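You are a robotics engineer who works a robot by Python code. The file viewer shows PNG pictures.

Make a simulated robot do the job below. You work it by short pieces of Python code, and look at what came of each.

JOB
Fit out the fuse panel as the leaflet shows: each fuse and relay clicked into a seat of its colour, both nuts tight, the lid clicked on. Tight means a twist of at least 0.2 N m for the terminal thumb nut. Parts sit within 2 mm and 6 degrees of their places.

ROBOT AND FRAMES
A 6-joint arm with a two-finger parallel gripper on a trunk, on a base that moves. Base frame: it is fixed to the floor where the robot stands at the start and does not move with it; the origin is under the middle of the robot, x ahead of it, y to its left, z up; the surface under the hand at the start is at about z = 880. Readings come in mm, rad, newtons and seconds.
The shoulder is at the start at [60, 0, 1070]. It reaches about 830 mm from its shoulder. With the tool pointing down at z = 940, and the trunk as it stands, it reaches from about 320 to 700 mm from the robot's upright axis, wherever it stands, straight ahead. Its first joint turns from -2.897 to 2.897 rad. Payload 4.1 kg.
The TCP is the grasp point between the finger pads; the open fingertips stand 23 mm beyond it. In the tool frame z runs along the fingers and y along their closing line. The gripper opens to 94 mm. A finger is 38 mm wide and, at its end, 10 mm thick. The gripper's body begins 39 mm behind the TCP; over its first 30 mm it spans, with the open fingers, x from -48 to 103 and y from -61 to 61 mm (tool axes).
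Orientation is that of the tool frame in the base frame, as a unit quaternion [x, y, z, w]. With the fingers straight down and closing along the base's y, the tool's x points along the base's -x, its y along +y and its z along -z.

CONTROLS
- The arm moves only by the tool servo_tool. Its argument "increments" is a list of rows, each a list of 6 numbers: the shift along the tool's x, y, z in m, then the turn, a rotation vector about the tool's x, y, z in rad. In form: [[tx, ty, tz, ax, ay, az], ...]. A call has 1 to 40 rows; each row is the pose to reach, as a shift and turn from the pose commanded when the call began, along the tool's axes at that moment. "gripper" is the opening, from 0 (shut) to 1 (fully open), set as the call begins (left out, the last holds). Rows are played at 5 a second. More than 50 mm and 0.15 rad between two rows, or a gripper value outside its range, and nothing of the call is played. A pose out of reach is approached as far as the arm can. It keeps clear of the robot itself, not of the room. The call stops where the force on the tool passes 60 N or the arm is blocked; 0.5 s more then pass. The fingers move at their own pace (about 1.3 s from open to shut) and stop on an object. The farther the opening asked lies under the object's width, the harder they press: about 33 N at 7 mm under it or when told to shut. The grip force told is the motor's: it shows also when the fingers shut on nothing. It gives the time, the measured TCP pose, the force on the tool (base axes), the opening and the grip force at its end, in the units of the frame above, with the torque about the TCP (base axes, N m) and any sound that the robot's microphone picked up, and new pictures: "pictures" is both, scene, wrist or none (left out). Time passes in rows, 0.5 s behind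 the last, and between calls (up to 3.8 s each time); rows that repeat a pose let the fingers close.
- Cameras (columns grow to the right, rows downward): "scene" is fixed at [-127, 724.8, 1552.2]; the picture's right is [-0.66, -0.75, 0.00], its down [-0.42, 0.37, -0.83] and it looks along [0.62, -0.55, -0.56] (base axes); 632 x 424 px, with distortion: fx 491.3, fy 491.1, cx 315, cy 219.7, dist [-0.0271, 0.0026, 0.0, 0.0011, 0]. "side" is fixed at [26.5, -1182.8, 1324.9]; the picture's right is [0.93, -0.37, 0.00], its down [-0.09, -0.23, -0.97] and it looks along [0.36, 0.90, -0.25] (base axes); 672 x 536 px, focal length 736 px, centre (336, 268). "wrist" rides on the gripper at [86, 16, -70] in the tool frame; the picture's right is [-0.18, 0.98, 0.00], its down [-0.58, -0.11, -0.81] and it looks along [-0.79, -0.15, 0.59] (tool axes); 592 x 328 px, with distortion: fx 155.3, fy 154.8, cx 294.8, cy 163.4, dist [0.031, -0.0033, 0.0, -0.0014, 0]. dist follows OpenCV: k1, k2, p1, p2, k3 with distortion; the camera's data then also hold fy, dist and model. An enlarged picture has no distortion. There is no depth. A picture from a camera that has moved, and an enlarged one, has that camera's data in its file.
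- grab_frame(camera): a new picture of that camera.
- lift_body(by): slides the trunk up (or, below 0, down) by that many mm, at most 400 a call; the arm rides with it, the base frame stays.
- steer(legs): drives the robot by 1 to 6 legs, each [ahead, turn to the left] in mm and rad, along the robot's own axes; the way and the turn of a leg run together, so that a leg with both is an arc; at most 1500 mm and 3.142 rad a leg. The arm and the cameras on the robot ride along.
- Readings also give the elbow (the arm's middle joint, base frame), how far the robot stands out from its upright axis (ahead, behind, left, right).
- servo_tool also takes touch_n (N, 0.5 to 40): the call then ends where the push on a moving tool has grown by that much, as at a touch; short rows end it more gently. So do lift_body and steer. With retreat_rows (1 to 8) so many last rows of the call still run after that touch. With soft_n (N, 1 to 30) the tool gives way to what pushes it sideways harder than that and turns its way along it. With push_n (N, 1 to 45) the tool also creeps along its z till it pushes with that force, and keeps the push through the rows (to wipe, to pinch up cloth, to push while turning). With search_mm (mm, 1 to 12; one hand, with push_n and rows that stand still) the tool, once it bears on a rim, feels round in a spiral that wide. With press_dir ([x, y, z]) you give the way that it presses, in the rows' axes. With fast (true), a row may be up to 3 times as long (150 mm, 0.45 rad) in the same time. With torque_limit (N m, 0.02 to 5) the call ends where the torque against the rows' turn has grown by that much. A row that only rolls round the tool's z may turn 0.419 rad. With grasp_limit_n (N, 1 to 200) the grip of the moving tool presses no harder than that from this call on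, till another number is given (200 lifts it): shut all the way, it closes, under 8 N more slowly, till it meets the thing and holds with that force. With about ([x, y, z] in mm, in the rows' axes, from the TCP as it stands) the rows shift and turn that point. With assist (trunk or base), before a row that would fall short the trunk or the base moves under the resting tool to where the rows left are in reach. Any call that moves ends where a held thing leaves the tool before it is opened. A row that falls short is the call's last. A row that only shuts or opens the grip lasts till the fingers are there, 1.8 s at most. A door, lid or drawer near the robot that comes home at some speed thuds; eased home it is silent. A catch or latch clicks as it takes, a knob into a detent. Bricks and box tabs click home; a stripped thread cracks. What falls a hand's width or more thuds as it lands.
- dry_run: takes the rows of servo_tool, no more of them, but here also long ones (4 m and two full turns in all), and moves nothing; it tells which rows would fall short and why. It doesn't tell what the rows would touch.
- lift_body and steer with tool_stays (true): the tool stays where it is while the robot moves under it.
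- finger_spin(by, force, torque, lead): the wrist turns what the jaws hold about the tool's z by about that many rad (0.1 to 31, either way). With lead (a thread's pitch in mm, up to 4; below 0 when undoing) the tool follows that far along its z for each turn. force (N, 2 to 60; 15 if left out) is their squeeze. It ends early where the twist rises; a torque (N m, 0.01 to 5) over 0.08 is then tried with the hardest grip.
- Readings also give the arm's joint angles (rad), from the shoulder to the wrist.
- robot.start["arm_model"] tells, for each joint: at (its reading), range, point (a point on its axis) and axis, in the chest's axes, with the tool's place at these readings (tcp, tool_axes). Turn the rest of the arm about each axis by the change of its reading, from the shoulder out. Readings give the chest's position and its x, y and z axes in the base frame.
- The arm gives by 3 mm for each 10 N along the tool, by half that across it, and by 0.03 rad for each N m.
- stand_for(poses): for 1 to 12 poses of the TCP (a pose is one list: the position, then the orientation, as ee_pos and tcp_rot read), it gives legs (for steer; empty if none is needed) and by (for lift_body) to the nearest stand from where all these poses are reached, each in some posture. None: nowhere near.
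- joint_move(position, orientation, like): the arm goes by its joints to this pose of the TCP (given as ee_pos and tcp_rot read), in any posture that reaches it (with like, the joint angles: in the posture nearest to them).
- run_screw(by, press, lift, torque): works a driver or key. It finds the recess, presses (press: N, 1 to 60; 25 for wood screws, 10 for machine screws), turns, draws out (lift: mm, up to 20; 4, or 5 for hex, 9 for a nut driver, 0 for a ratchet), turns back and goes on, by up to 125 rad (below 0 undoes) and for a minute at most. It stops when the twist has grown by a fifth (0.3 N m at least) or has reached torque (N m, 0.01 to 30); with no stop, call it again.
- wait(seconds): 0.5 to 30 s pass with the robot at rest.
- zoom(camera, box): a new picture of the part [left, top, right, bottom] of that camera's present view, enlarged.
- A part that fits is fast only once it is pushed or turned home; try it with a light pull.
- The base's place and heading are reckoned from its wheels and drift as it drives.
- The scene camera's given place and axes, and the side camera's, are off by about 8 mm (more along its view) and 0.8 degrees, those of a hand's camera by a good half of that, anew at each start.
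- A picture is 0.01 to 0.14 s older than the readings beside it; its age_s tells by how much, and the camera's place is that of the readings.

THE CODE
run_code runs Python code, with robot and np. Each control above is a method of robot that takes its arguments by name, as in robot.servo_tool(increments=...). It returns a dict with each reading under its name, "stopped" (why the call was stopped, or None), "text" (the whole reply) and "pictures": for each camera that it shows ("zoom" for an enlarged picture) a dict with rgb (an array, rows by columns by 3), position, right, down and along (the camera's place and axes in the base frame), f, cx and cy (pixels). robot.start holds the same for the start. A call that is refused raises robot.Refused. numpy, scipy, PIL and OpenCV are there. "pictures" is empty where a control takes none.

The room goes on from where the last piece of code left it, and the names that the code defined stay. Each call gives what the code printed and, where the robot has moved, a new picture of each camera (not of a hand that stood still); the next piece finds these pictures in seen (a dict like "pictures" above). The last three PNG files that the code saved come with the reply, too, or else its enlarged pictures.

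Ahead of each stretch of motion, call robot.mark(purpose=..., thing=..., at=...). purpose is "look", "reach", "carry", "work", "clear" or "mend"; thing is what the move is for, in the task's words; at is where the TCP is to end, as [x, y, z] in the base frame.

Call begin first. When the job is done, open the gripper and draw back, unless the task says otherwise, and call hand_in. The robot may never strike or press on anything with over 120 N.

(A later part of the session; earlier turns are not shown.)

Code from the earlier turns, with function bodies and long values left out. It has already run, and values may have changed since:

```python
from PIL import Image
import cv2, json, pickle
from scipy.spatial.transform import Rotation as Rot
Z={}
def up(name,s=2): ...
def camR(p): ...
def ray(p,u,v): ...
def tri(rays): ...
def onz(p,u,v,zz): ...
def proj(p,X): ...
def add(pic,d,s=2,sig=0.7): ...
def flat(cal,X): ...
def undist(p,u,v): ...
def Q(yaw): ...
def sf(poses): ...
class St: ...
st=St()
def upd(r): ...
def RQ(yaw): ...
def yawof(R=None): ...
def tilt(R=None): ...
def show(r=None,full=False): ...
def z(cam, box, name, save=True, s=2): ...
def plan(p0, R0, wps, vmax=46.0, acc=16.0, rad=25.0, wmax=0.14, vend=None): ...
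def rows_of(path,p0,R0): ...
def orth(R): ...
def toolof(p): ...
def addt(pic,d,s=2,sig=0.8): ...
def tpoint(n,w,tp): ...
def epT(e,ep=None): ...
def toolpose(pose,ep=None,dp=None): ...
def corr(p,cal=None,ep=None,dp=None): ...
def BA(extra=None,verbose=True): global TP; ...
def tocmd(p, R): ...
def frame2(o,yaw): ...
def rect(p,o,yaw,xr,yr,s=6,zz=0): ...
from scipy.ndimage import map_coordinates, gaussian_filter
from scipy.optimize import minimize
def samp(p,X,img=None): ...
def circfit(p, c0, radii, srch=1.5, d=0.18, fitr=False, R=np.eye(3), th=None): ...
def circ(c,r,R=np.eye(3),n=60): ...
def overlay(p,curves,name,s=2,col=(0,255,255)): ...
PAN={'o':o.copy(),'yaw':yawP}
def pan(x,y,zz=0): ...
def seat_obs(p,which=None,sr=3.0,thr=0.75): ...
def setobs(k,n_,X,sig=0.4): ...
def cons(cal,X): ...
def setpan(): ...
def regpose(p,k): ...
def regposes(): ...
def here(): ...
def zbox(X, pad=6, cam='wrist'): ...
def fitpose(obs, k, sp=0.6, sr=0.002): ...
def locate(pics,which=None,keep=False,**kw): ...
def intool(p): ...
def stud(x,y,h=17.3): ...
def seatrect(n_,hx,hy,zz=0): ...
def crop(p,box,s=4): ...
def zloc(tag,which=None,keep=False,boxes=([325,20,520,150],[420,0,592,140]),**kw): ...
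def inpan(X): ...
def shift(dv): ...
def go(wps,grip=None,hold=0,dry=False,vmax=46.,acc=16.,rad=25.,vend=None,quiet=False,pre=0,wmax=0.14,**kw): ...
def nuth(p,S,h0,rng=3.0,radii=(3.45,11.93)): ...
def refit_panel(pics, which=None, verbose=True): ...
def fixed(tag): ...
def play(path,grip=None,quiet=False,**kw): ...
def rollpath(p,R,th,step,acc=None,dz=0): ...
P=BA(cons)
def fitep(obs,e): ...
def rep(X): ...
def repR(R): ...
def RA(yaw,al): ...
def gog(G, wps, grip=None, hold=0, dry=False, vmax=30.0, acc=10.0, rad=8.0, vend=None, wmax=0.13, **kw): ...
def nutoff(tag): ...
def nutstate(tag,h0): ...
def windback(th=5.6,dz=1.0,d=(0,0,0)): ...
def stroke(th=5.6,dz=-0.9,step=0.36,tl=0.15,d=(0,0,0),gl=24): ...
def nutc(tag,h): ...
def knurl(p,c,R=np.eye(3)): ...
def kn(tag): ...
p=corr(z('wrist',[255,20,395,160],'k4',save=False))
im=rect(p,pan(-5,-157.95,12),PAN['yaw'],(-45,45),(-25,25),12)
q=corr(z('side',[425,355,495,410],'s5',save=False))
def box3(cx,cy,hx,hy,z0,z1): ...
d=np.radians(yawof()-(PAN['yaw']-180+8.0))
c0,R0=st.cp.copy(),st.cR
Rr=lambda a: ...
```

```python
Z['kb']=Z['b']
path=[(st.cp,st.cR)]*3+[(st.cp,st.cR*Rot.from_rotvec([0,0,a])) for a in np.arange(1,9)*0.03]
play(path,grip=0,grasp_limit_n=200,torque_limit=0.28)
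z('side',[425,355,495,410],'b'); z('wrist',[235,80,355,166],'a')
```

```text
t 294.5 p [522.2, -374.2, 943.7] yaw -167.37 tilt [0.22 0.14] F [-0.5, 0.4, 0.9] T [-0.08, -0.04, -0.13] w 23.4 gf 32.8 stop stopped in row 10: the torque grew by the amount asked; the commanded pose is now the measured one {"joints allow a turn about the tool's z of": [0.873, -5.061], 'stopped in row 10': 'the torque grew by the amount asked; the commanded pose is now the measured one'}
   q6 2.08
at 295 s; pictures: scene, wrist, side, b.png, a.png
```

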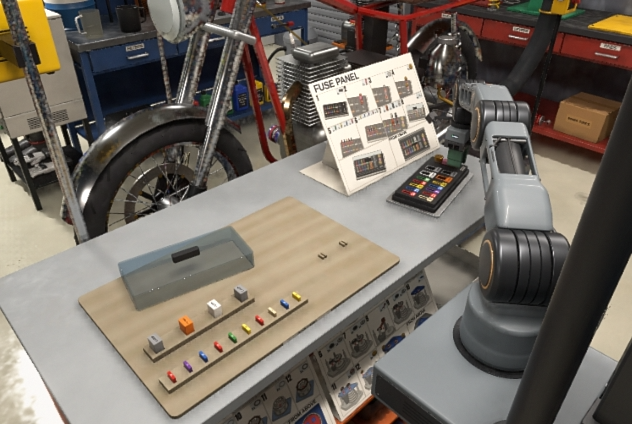

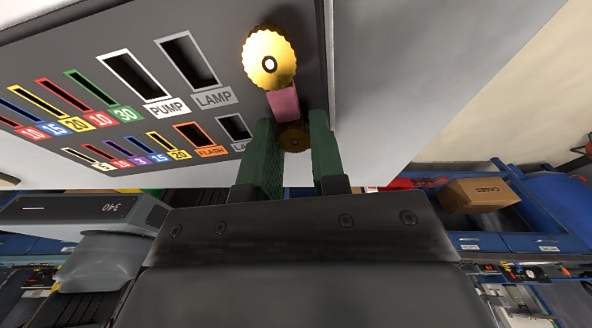

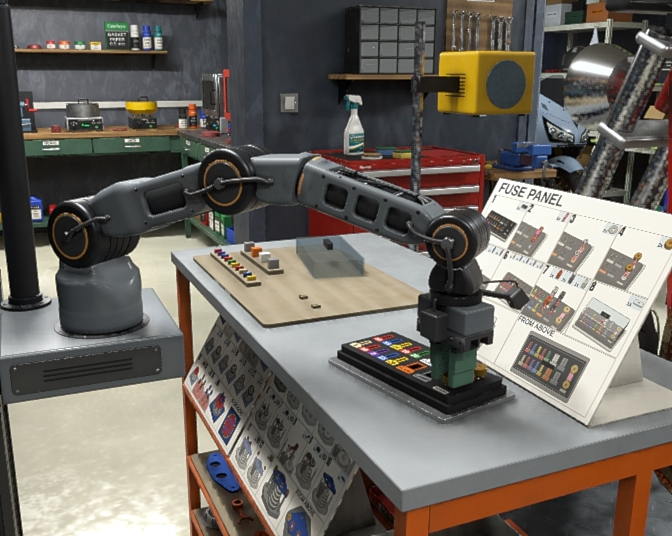

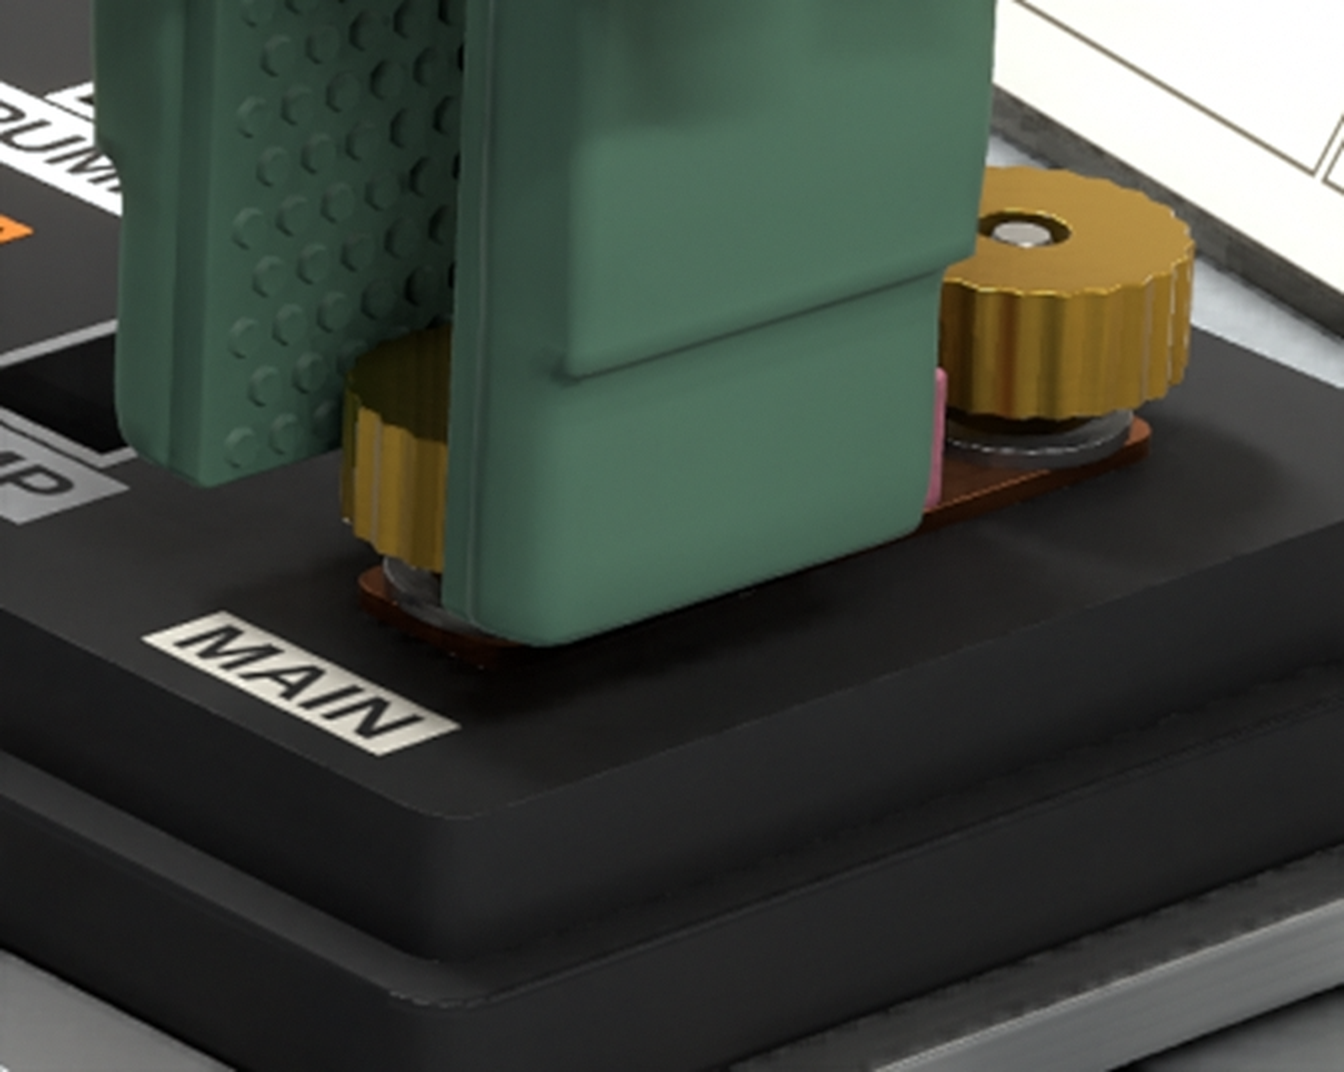

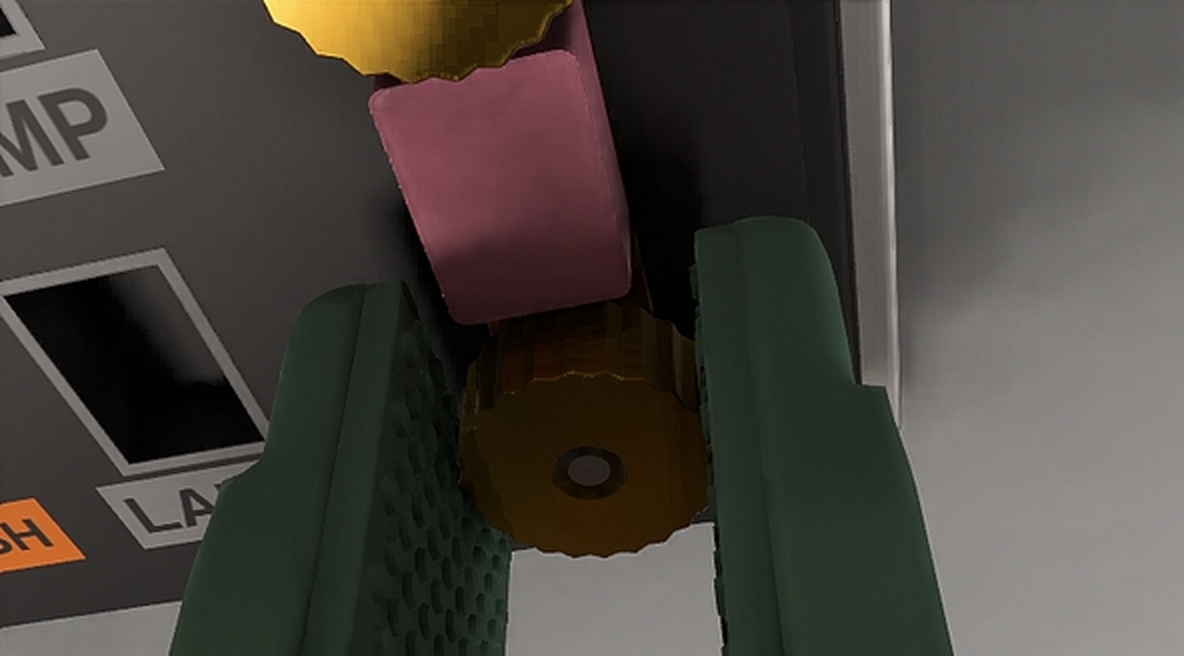

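```python
Z['kc']=Z['b']
play([(st.cp,st.cR*Rot.from_rotvec([0,0,a])) for a in (0.03,0.065,0.09)])
z('side',[425,355,495,410],'kd',save=False)
ims=[cv2.resize(Z[k]['rgb'][150:320,155:245],None,fx=4,fy=4,interpolation=cv2.INTER_CUBIC) for k in ('kb','kc','kd')]
Image.fromarray(np.clip(np.hstack(ims).astype(float)*1.6,0,255).astype(np.uint8)).save('a.png')
```

```text
t 295.8 p [522.3, -374.2, 943.7] yaw -171.74 tilt [0.22 0.13] F [1.0, -0.7, 1.8] T [0.16, 0.04, 0.15] w 23.7 gf 33.4 stop None {"joints allow a turn about the tool's z of": [0.698, -5.061]}
   q6 2.159
at 296 s; pictures: scene, wrist, side, a.png
```

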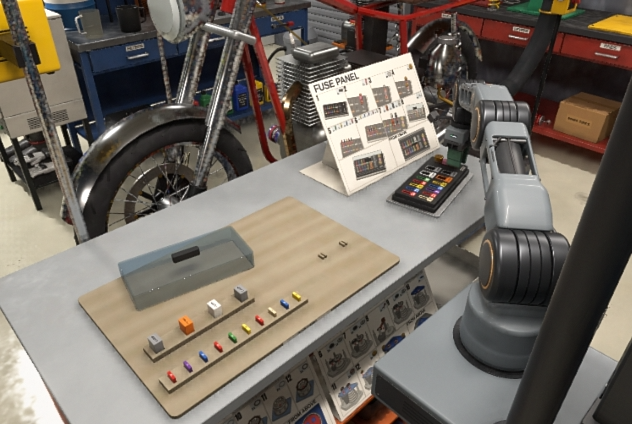

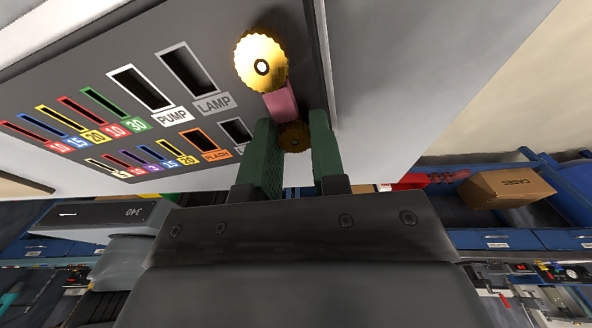

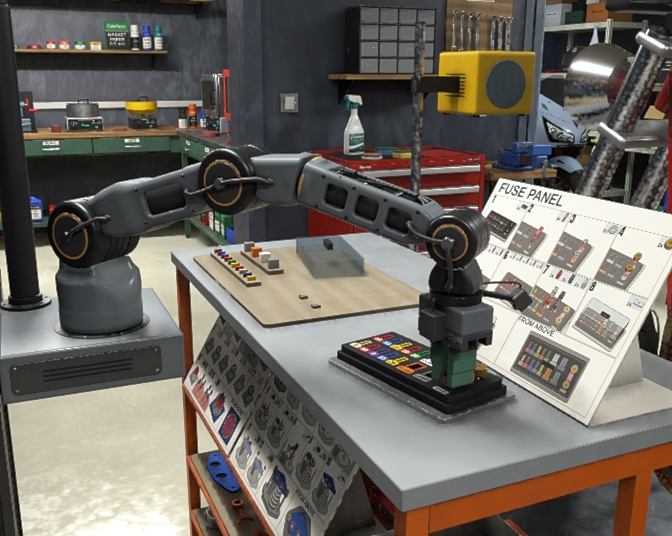

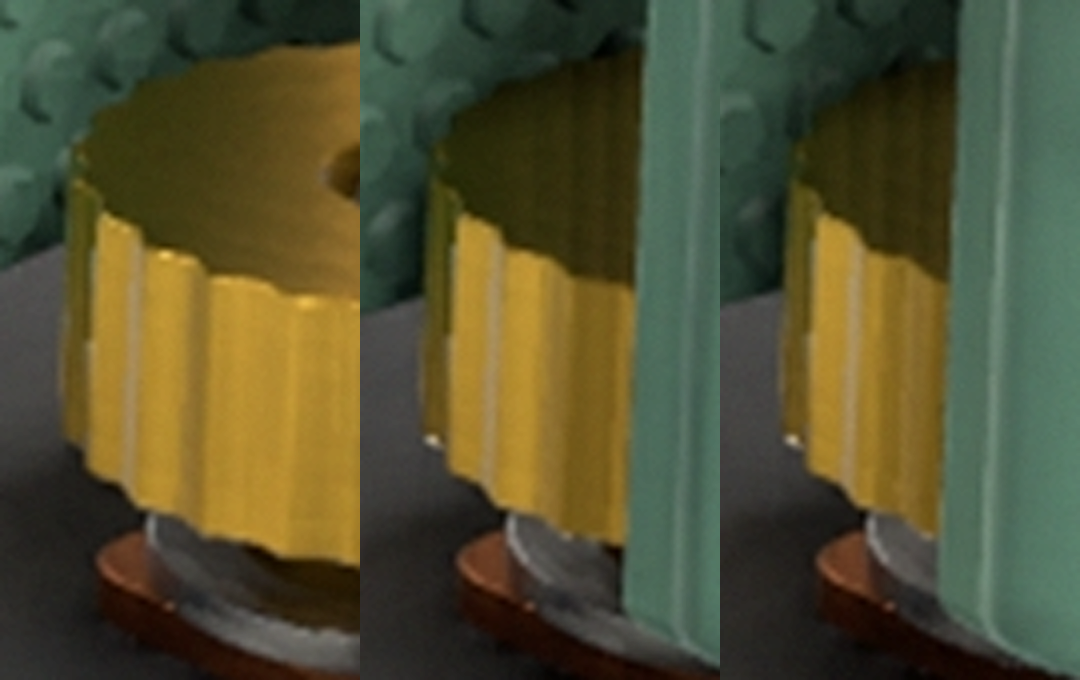

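```python
z('scene',[140,275,320,395],'a'); z('side',[465,255,580,345],'b'); z('side',[195,232,300,300],'c')
```

```text
at 296 s; pictures: a.png, b.png, c.png
```

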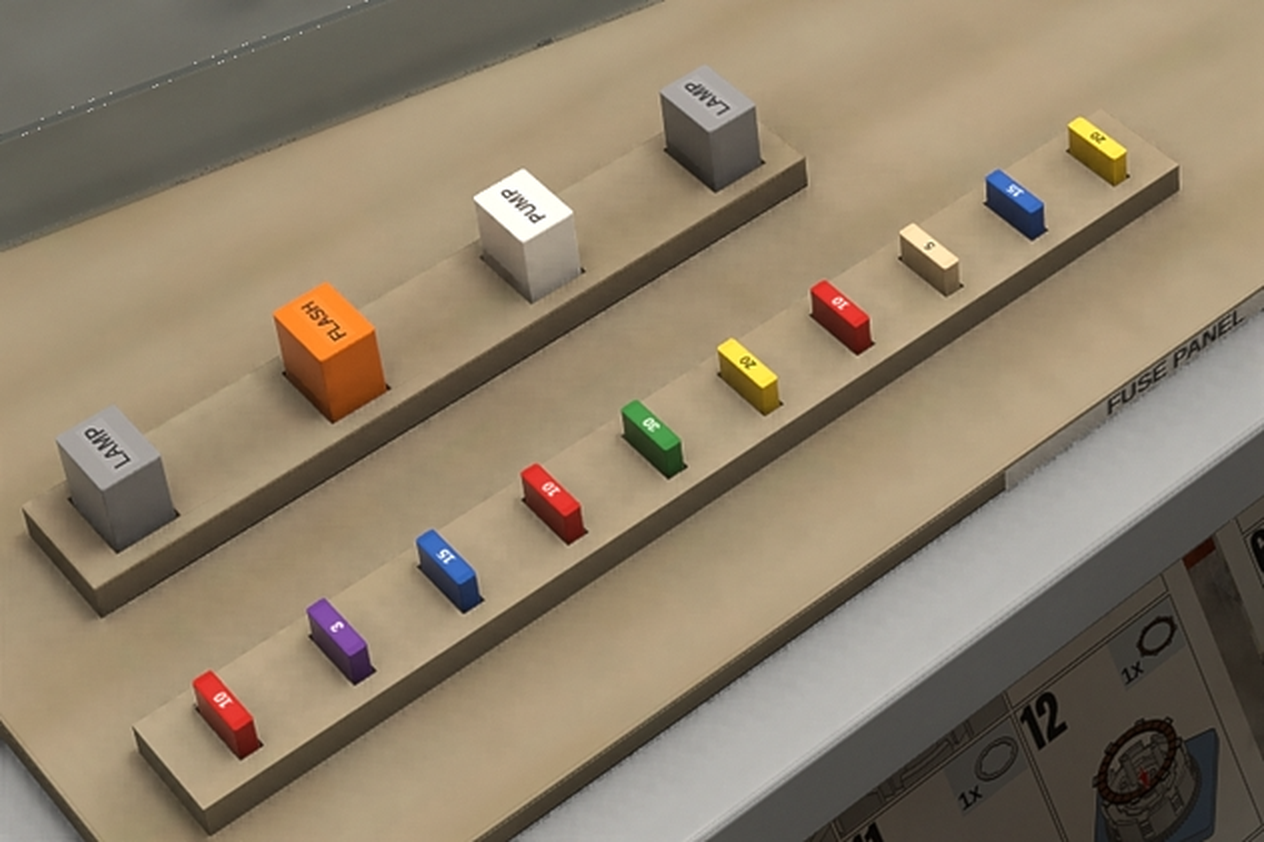

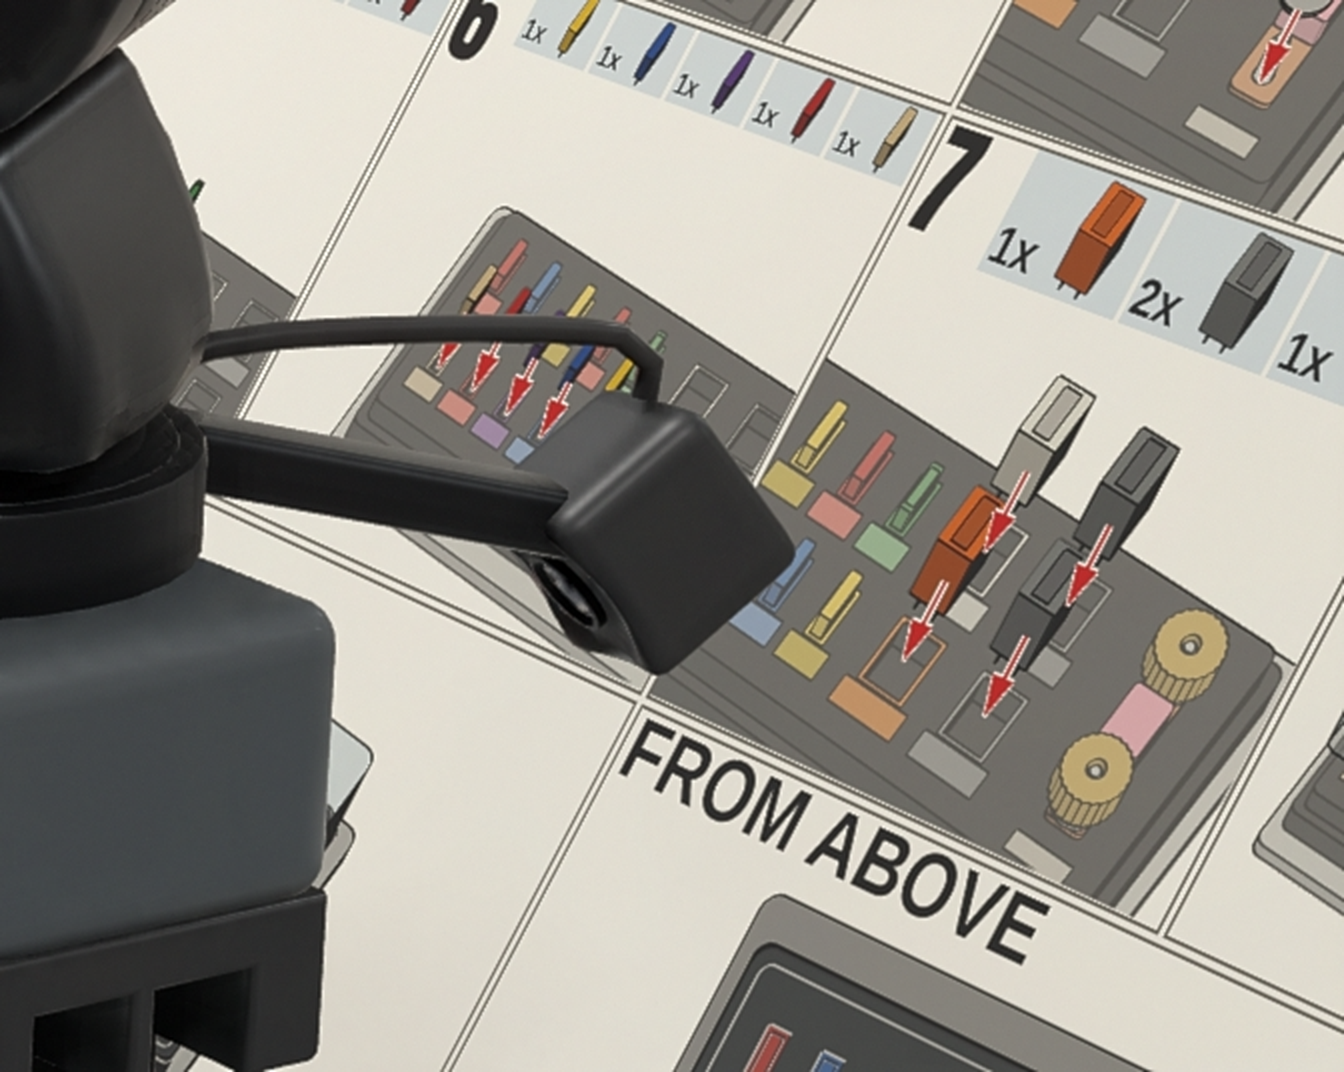

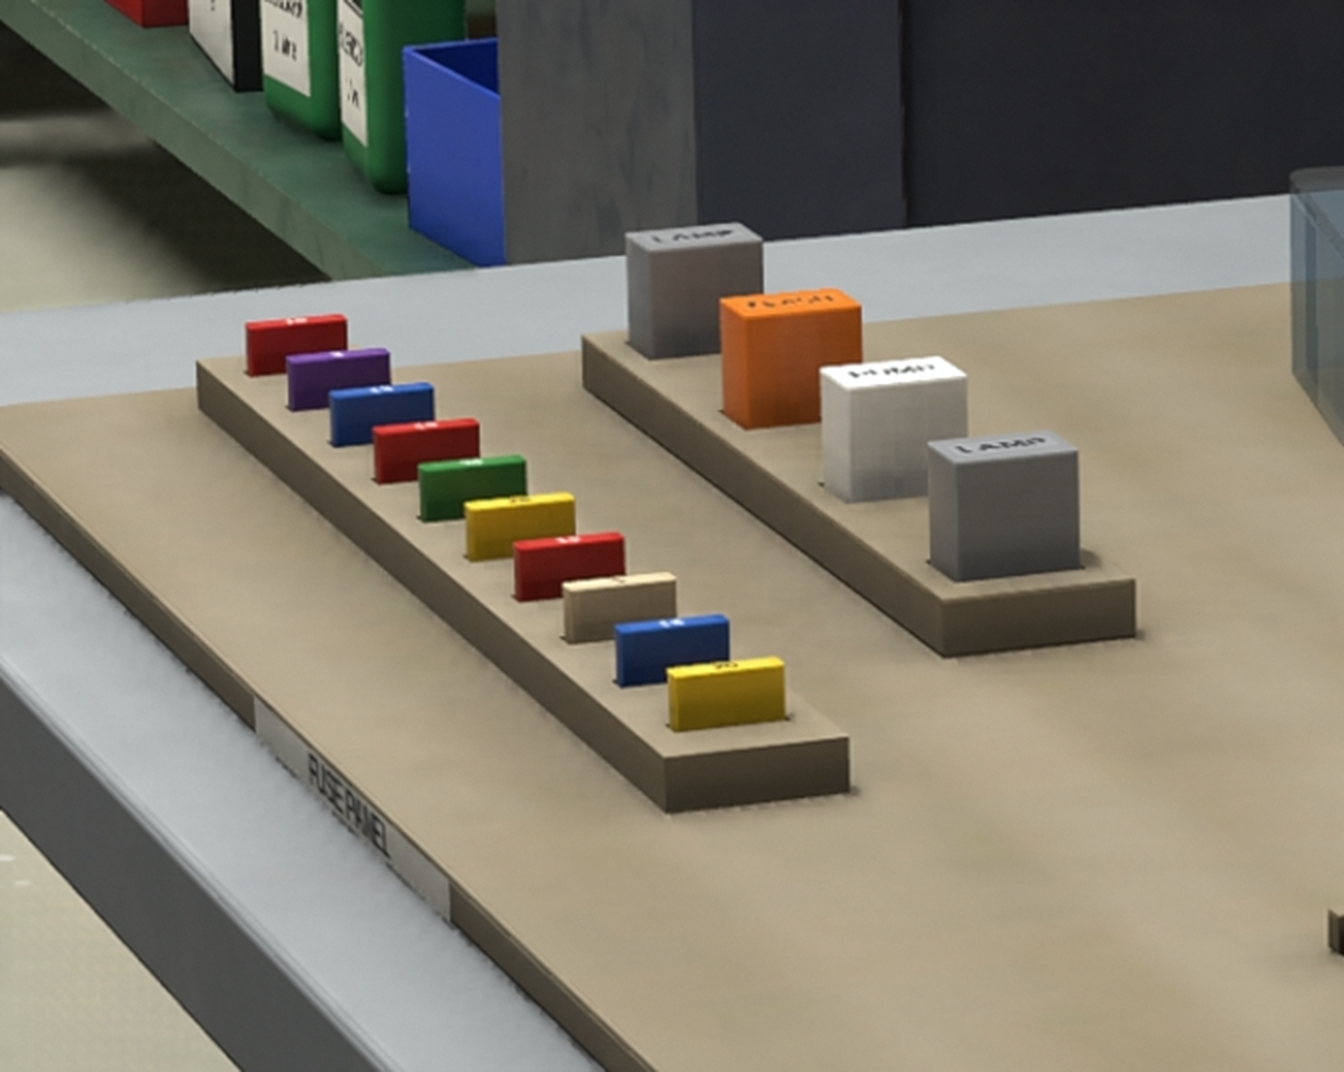

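```python
KP=np.diag([1.,1,1,.006**2,.006**2,.006**2])
def skew(v): return np.array([[0,-v[2],v[1]],[v[2],0,-v[0]],[-v[1],v[0],0]])
def run(path,grip=None,quiet=False,**kw):
    # play rows and keep track of the true commanded pose
    global KP
    c0=st.cp.copy(); rows=rows_of(path,st.cp,st.cR)
    if grip is not None: kw['gripper']=float(np.clip(grip/94.3,0,1))
    r=upd(robot.servo_tool(increments=rows,**kw)); s=r['stopped']; reset=False
    if s and "row's line" in s:
        i=int(s.split('row ')[1].split(':')[0])-1; A=path[i-1][0] if i>0 else st.cp; B=path[min(i,len(path)-1)][0]
        d=B-A; d=d/np.linalg.norm(d) if np.linalg.norm(d)>1e-6 else np.array([0,0,-1.])
        st.cp=A+d*((st.p-A)@d); st.cR=path[min(i,len(path)-1)][1]; reset='p'
    elif s: st.cp=st.p.copy(); st.cR=st.R; reset='all'
    elif 'push_n' in kw or 'soft_n' in kw: st.cp=st.p.copy(); st.cR=path[-1][1]; reset='p'
    else: st.cp,st.cR=path[-1]
    D=st.cp-c0; A=np.eye(6); A[:3,3:]=-skew(D); KP=A@KP@A.T+np.diag([.03]*3+[2e-8]*3)
    if reset: KP[:3,:]=0; KP[:,:3]=0; KP[:3,:3]=np.eye(3)*1.0
    if reset=='all': KP[3:,3:]=np.eye(3)*.005**2
    y=np.concatenate([st.p-st.cp,(st.R*st.cR.inv()).as_rotvec()])
    if not reset and np.linalg.norm(D)>12 and np.abs(st.F).max()<3:
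        K=KP@np.linalg.inv(KP+np.diag([.8**2]*3+[.004**2]*3)); x=K@y; KP=(np.eye(6)-K)@KP
        st.cp=st.cp+x[:3]; st.cR=Rot.from_rotvec(x[3:])*st.cR
    if not quiet: show(); print('   meas-cmd',y[:3].round(2),np.degrees(y[3:]).round(2),'q6',r['joint angles'][-1])
    return r
def mv(wps,grip=None,hold=0,pre=0,vmax=46.,acc=16.,rad=25.,vend=None,wmax=0.14,**kw):
    path=plan(st.cp,st.cR,wps,vmax,acc,rad,wmax=wmax,vend=vend)
    return run([(st.cp,st.cR)]*pre+path+[path[-1]]*hold,grip,**kw)
fl=lambda v:[round(float(x),1) for x in v]
up_=st.cp+[0,0,30]
robot.mark(purpose='clear',thing='second thumb nut',at=fl(up_))
mv([(up_,st.cR)],grip=33,pre=2,vmax=20,acc=9)
RK=2.35; Rk=repR(RQ(RK))
tg=rep(P['f6']+[0,0,23.1+8])
robot.mark(purpose='reach',thing='red 10 A fuse',at=fl(rep(P['f6']+[0,0,16])))
mv([(tg+[2,-14,28],Rk),(tg,Rk)],grip=16,vmax=46,acc=14,vend=10,hold=1,wmax=0.145)
z('wrist',[235,60,355,146],'a')
```

```text
t 298.1 p [523.1, -373.9, 972.2] yaw -171.98 tilt [0.34 0.02] F [0.0, -0.5, 0.3] T [0.01, -0.01, 0.01] w 32.9 gf 0.1 stop None {"joints allow a turn about the tool's z of": [0.698, -5.061]}
   meas-cmd [ 0.9  0.3 -1.5] [-0.12 -0.13  0.55] q6 2.162
t 303.7 p [412.3, 376.1, 939.1] yaw 2.52 tilt [0.23 0.12] F [-0.2, -0.5, 0.7] T [-0.01, -0.01, 0.01] w 16.0 gf 0.1 stop None {"joints allow a turn about the tool's z of": [2.269, -3.665]}
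   meas-cmd [-2.45  0.02 -0.74] [ 0.12 -0.23  0.09] q6 0.688
at 304 s; pictures: scene, wrist, side, a.png
```

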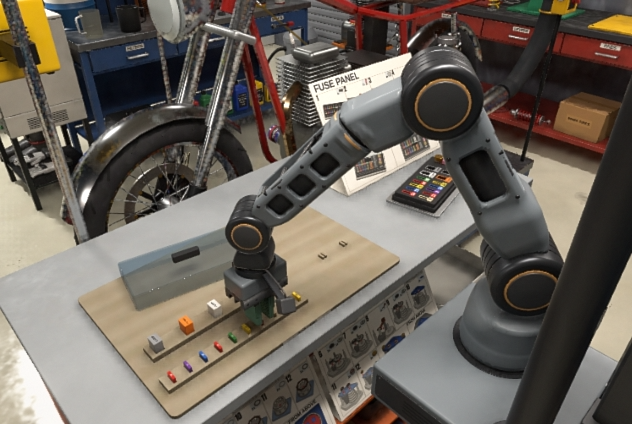

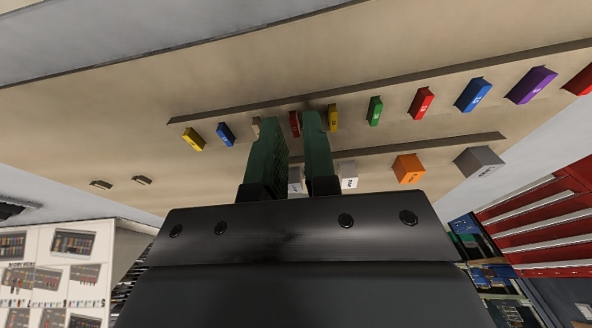

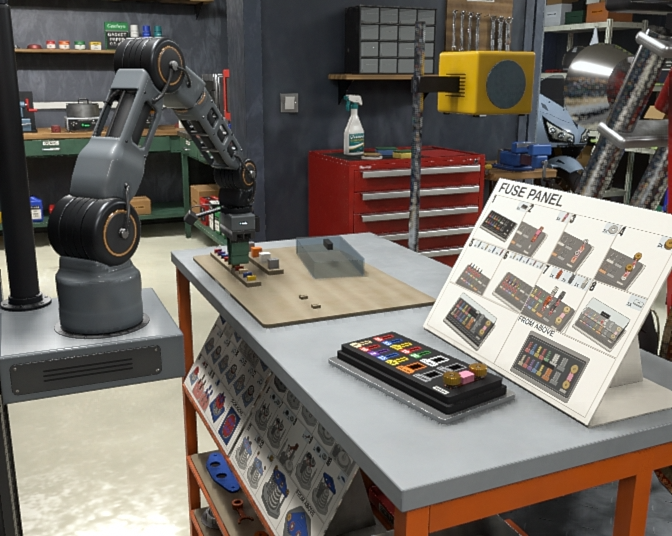

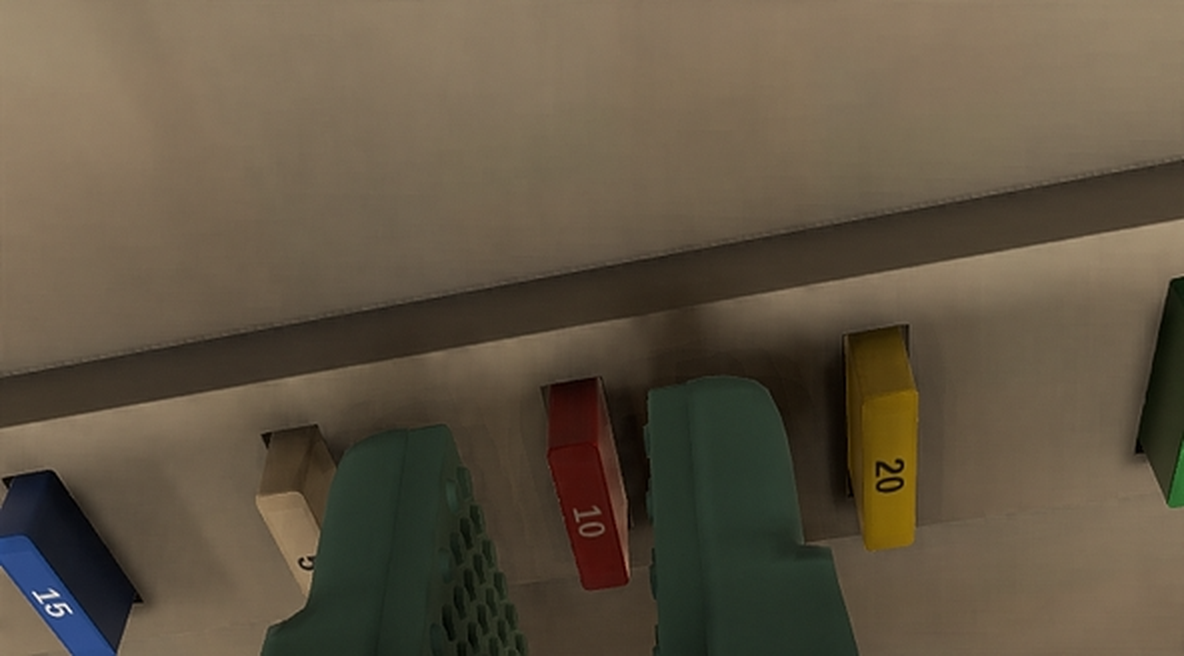

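```python
from scipy.ndimage import map_coordinates
def fmask(q,hp,hR,w,dil=3):
    m=np.zeros(q['rgb'].shape[:2],np.uint8)
    for sg in (-1,1):
        for (z0,z1,t) in ((-39,23.1,10.2),(-39,7.5,12.6)):
            X=np.array([[x,sg*(w/2+y),zz] for x in(-19.2,19.2) for y in(-0.1,t) for zz in(z0,z1)])
            uv=proj(q,hp+hR.apply(X)); cv2.fillConvexPoly(m,cv2.convexHull(np.round(uv).astype(np.int32)),1)
    if q['cam']!='wrist':
        X=np.array([[x,y,zz] for x in(-48,48) for y in(-61,61) for zz in(-39,-100)])
        uv=proj(q,hp+hR.apply(X)); cv2.fillConvexPoly(m,cv2.convexHull(np.round(uv).astype(np.int32)),1)
    return cv2.dilate(m,np.ones((2*dil+1,2*dil+1),np.uint8))
def boxedges(C,R,hx,hy,d,cam,top=True,bottom=False,trim=0.8,d0=0.8):
    # visible edges of a box whose top centre is C (R: z up)
    v=R.inv().apply(cam-C); E=[]
    cs=[(-1,-1),(1,-1),(1,1),(-1,1)]
    vis=lambda a,b:(a*v[0]>hx) if b==0 else (b*v[1]>hy)
    for i in range(4):
        a,b=cs[i]; c,e=cs[(i+1)%4]; A=np.array([a*hx,b*hy,0.]); B=np.array([c*hx,e*hy,0.]); u=(B-A)/np.linalg.norm(B-A)
        if top: E.append((A+u*trim,B-u*trim))
        if bottom and vis((a+c)//2,(b+e)//2): E.append((A+u*trim-[0,0,d],B-u*trim-[0,0,d]))
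        if vis(a,0) or vis(0,b): E.append((A-[0,0,d0],A-[0,0,d-0.8]))
    return [(C+R.apply(a),C+R.apply(b)) for a,b in E]
def prep(q,mask=None,sg=0.8):
    q=dict(q); q['img']=gaussian_filter(np.sqrt(q['rgb'].astype(np.float32))*16,(sg,sg,0)); q['mask']=mask if mask is not None else np.zeros(q['rgb'].shape[:2],np.uint8); return q
def esamples(q,E,step=0.7):
    # sample parameters along the edges that are in view and not hidden
    out=[]; H,W=q['mask'].shape
    for k,(A,B) in enumerate(E):
        n=max(2,int(np.linalg.norm(B-A)/step)); t=(np.arange(n)+.5)/n; X=A+(B-A)*t[:,None]
        if ((X-q['position'])@q['along']).min()<20: continue
        uv=proj(q,X); ok=(uv[:,0]>8)&(uv[:,0]<W-8)&(uv[:,1]>8)&(uv[:,1]<H-8)
        ok[ok]=q['mask'][uv[ok,1].astype(int),uv[ok,0].astype(int)]==0
        out+=[(k,x) for x in t[ok]]
    if not out: return np.zeros(0,int),np.zeros(0)
    return np.array([o[0] for o in out]),np.array([o[1] for o in out])
def escore(q,E,S,d=1.0):
    k,t=S; E=np.array(E); A,B=E[k,0],E[k,1]; uv=proj(q,A+(B-A)*t[:,None]); e=proj(q,B)-proj(q,A); n=np.stack([-e[:,1],e[:,0]],-1); n/=np.linalg.norm(n,axis=1)[:,None]+1e-9
    f=lambda u:np.stack([map_coordinates(q['img'][...,c],[u[:,1]-.5,u[:,0]-.5],order=1,mode='nearest') for c in range(3)],-1)
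    return np.sqrt(np.linalg.norm(f(uv+n*d)-f(uv-n*d),axis=-1)+2)
def nm(f,x0,step):
    x0=np.array(x0,float); o=minimize(f,x0,method='Nelder-Mead',options=dict(xatol=.01,fatol=1e-4,maxiter=600,initial_simplex=np.vstack([x0,x0+np.diag(np.ones(len(x0))*step)]))); return o.x,-o.fun
Rz=lambda a:Rot.from_euler('z',a,degrees=True)
FU=dict(hx=9.55,hy=2.55); RE=dict(hx=11.4,hy=7.9)
def fitone(q,C,yaw,hx,hy,d,srch=3,dims=False):
    R=Rz(yaw); E0=boxedges(C,R,hx,hy,d,q['position']); S=esamples(q,E0)
    if len(S[0])<20: return None
    g=np.arange(-srch,srch+.01,0.4); E0=np.array(E0)
    b=max((escore(q,E0+R.apply([a,c,0]),S,1.6).mean(),a,c) for a in g for c in g); C1=C+R.apply([b[1],b[2],0])
    S=esamples(q,boxedges(C1,R,hx,hy,d,q['position'])); n0=len(boxedges(C1,R,hx,hy,d,q['position']))
    def f(x):
        E=boxedges(C1+R.apply([x[0],x[1],0]),Rz(yaw+x[2]*3),hx+(x[3] if dims else 0),hy+(x[4] if dims else 0),d,q['position'])
        return -escore(q,E,S).mean() if len(E)==n0 else 0
    x,s=nm(f,np.zeros(5 if dims else 3),0.2)
    return C1+R.apply([x[0],x[1],0]),yaw+x[2]*3,(x[3:]+[hx,hy] if dims else None),s,len(S[0])
hp,hR=here()
cur=[]
for nme,bx in (('wa',[235,70,355,156]),('wb',[340,60,460,146]),('wc',[160,90,270,170])):
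    p=corr(z('wrist',bx,nme,save=False)); q=prep(p,fmask(p,hp,hR,st.w))
    cur=[]
    for i in range(10):
        o=fitone(q,P['f%d'%i],RK,9.55,2.55,9,dims=True)
        if o and o[4]>50: print(nme,i,(o[0]-P['f%d'%i]).round(2),round(o[1],2),o[2].round(2),round(o[3],2),o[4]); cur+=[list(e) for e in boxedges(o[0],Rz(o[1]),*o[2],9,q['position'])]
    overlay(p,cur,nme)
print(hp,hR.inv().apply(P['f6']-hp))
```

```text
wa 5 [-0.89  0.38  0.  ] 3.12 [9.53 2.49] 5.56 88
wa 6 [-0.95  0.51  0.  ] 2.25 [9.6  2.52] 7.26 88
wa 8 [-0.91  0.57  0.  ] 1.91 [9.44 2.46] 7.45 65
wb 3 [-0.85  0.57  0.  ] 2.85 [9.15 2.47] 7.99 88
wb 4 [-0.62  0.55  0.  ] 2.89 [9.15 2.48] 6.93 88
wb 5 [-0.85  0.35  0.  ] 3.31 [9.53 2.51] 5.55 88
wc 8 [-0.69  0.58  0.  ] 1.79 [9.25 2.45] 7.36 88
wc 9 [-0.74  0.91  0.  ] 2.05 [9.23 2.45] 7.57 88
[412.8642 376.3254 940.1052] [-2.2679 -0.7616 31.3671]
at 304 s; pictures: wa.png, wb.png, wc.png
```

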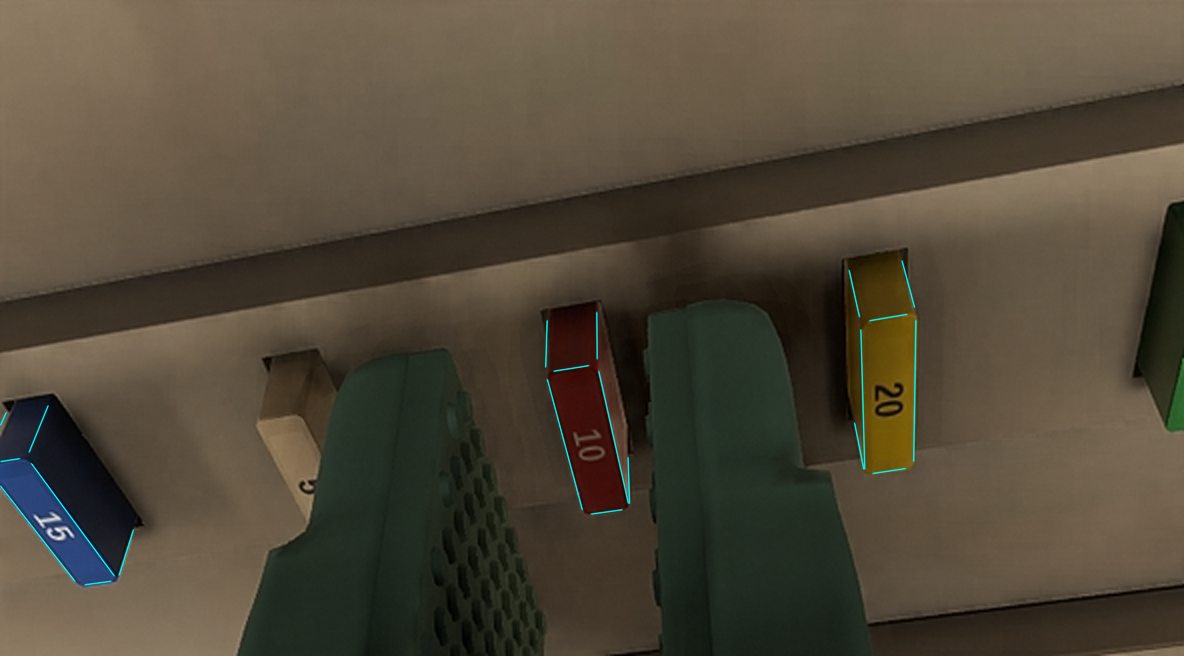

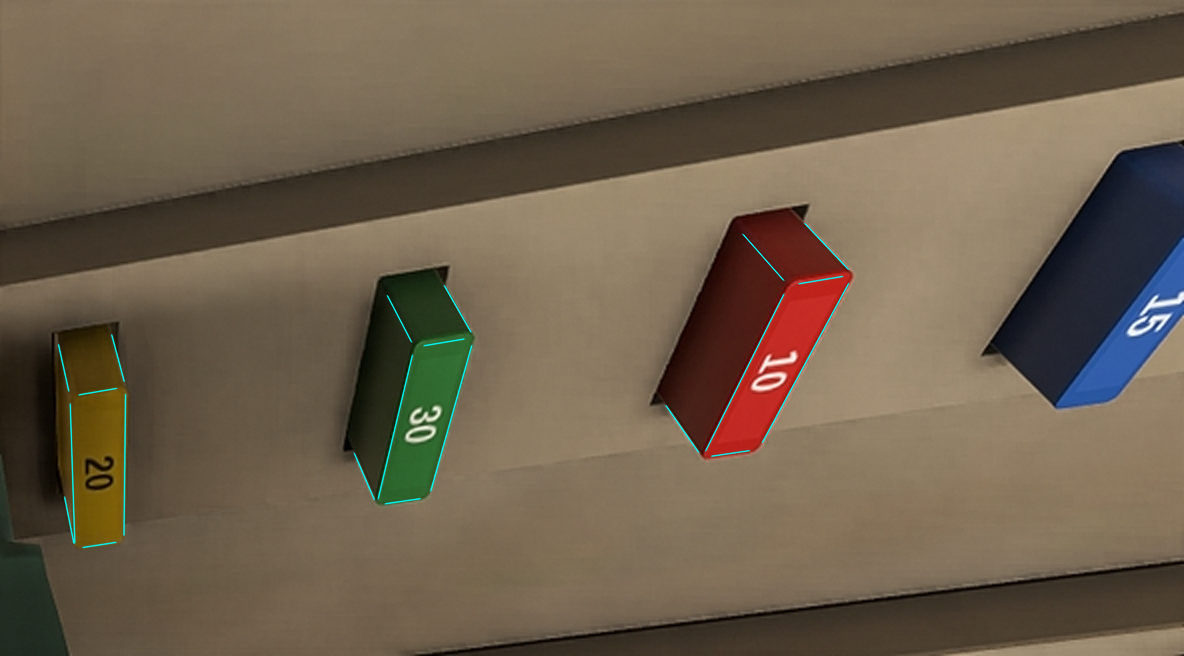

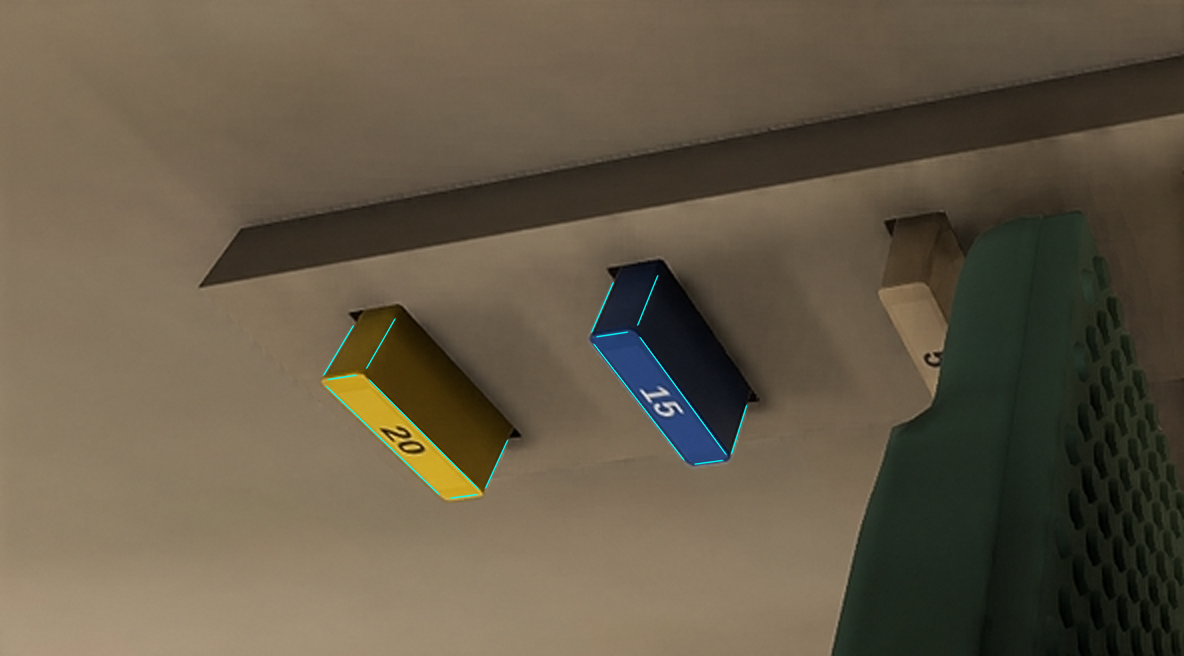

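```python
def seepart(nme,dims,d=9,tag='g',show_=True):
    hp,hR=here(); p=corr(z('wrist',[250,85,340,160],tag,save=False)); q=prep(p,fmask(p,hp,hR,st.w))
    C,yw,_,s,n=fitone(q,P[nme],RK,dims['hx'],dims['hy'],d,srch=3.2)
    print(nme,'seen off',(C-P[nme]).round(2),'yaw %.2f'%yw,'score %.1f'%s,n,'in tool',hR.inv().apply(C-hp).round(2))
    if show_: overlay(p,[list(e) for e in boxedges(C,Rz(yw),dims['hx'],dims['hy'],d,q['position'])],tag)
    return C,yw,s,hp
def descend(C,hp,zt):
    c=shift(C+[0,0,zt]-hp); dz=st.cp[2]-c[2]
    mv([(c+[0,0,dz*0.55],st.cR),(c,st.cR)],vmax=7,acc=4,vend=3,rad=4)
C,yw,s,hp=seepart('f6',FU,show_=False)
descend(C,hp,16.0)
C2,yw,s,hp=seepart('f6',FU)
```

```text
f6 seen off [-0.97  0.49  0.  ] yaw 2.24 score 7.3 88 in tool [-1.32 -0.23 31.37]
t 305.1 p [414.9, 376.4, 925.1] yaw 2.41 tilt [0.11 0.12] F [0.2, 0.7, 0.5] T [-0.03, 0.03, 0.02] w 16.0 gf 0.0 stop None {"joints allow a turn about the tool's z of": [2.269, -3.665]}
   meas-cmd [0.91 0.59 1.2 ] [ 0.14 -0.01 -0.17] q6 0.686
f6 seen off [-0.26 -0.    0.  ] yaw 1.90 score 6.9 88 in tool [ 0.6  -0.34 16.9 ]
at 305 s; pictures: scene, wrist, side, g.png
```

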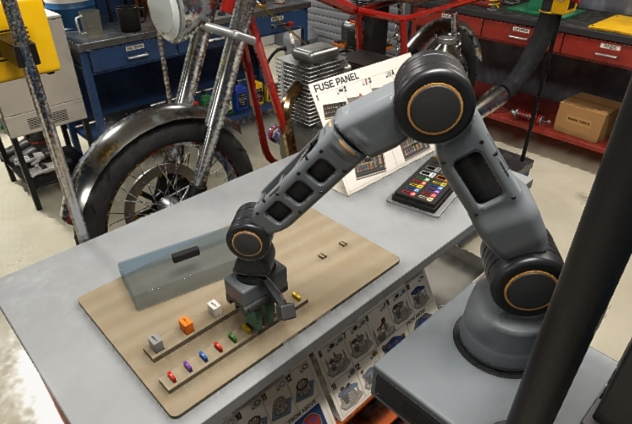

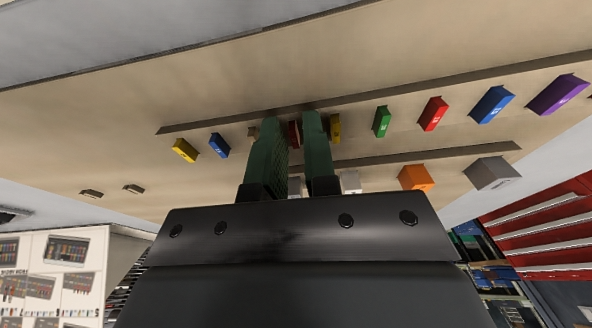

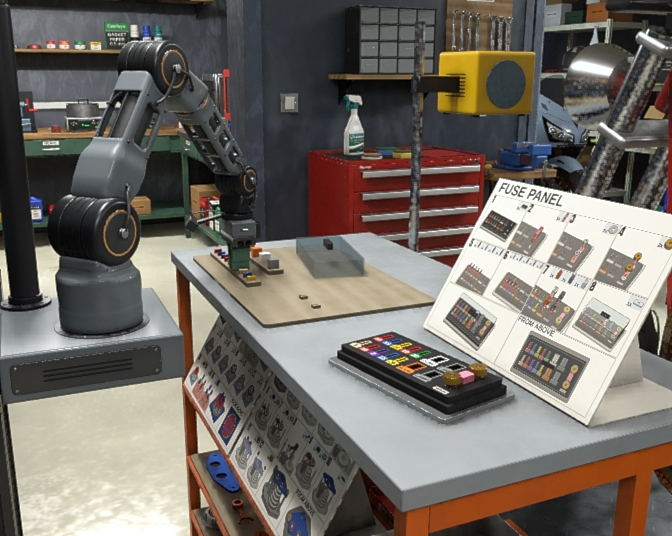

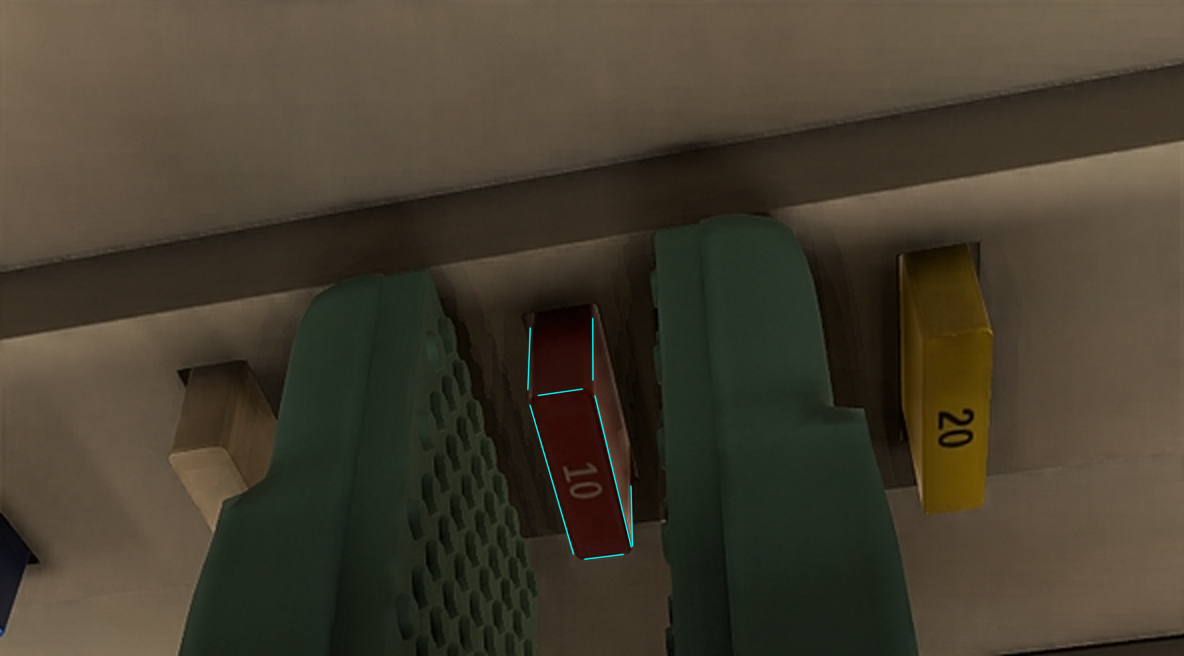

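```python
run([(st.cp+[0,0,-0.6],st.cR)]*3,grip=0,grasp_limit_n=30)
hp,hR=here()
p=corr(z('wrist',[270,100,320,156],'h1',save=False))
G0=hR.inv().apply(C2-hp); print('expected in tool',G0.round(2),hp)
overlay(p,[list(e) for e in boxedges(C2,Rz(yawof()),9.55,2.55,11,p['position'])],'a')
z('side',[215,235,265,275],'b')
```

```text
t 306.2 p [415.0, 375.7, 926.6] yaw 2.41 tilt [0.11 0.12] F [-0.4, 0.7, 0.0] T [-0.01, 0.01, 0.01] w 4.0 gf 33.0 stop None {'mean force': [-0.09, 0.34, 0.15], "joints allow a turn about the tool's z of": [2.269, -3.665]}
   meas-cmd [ 0.51 -0.34  2.69] [ 0.09 -0.01 -0.13] q6 0.686
expected in tool [-0.26  0.05 17.62] [414.7143 375.6437 926.3637]
at 306 s; pictures: scene, wrist, side, a.png, b.png
```

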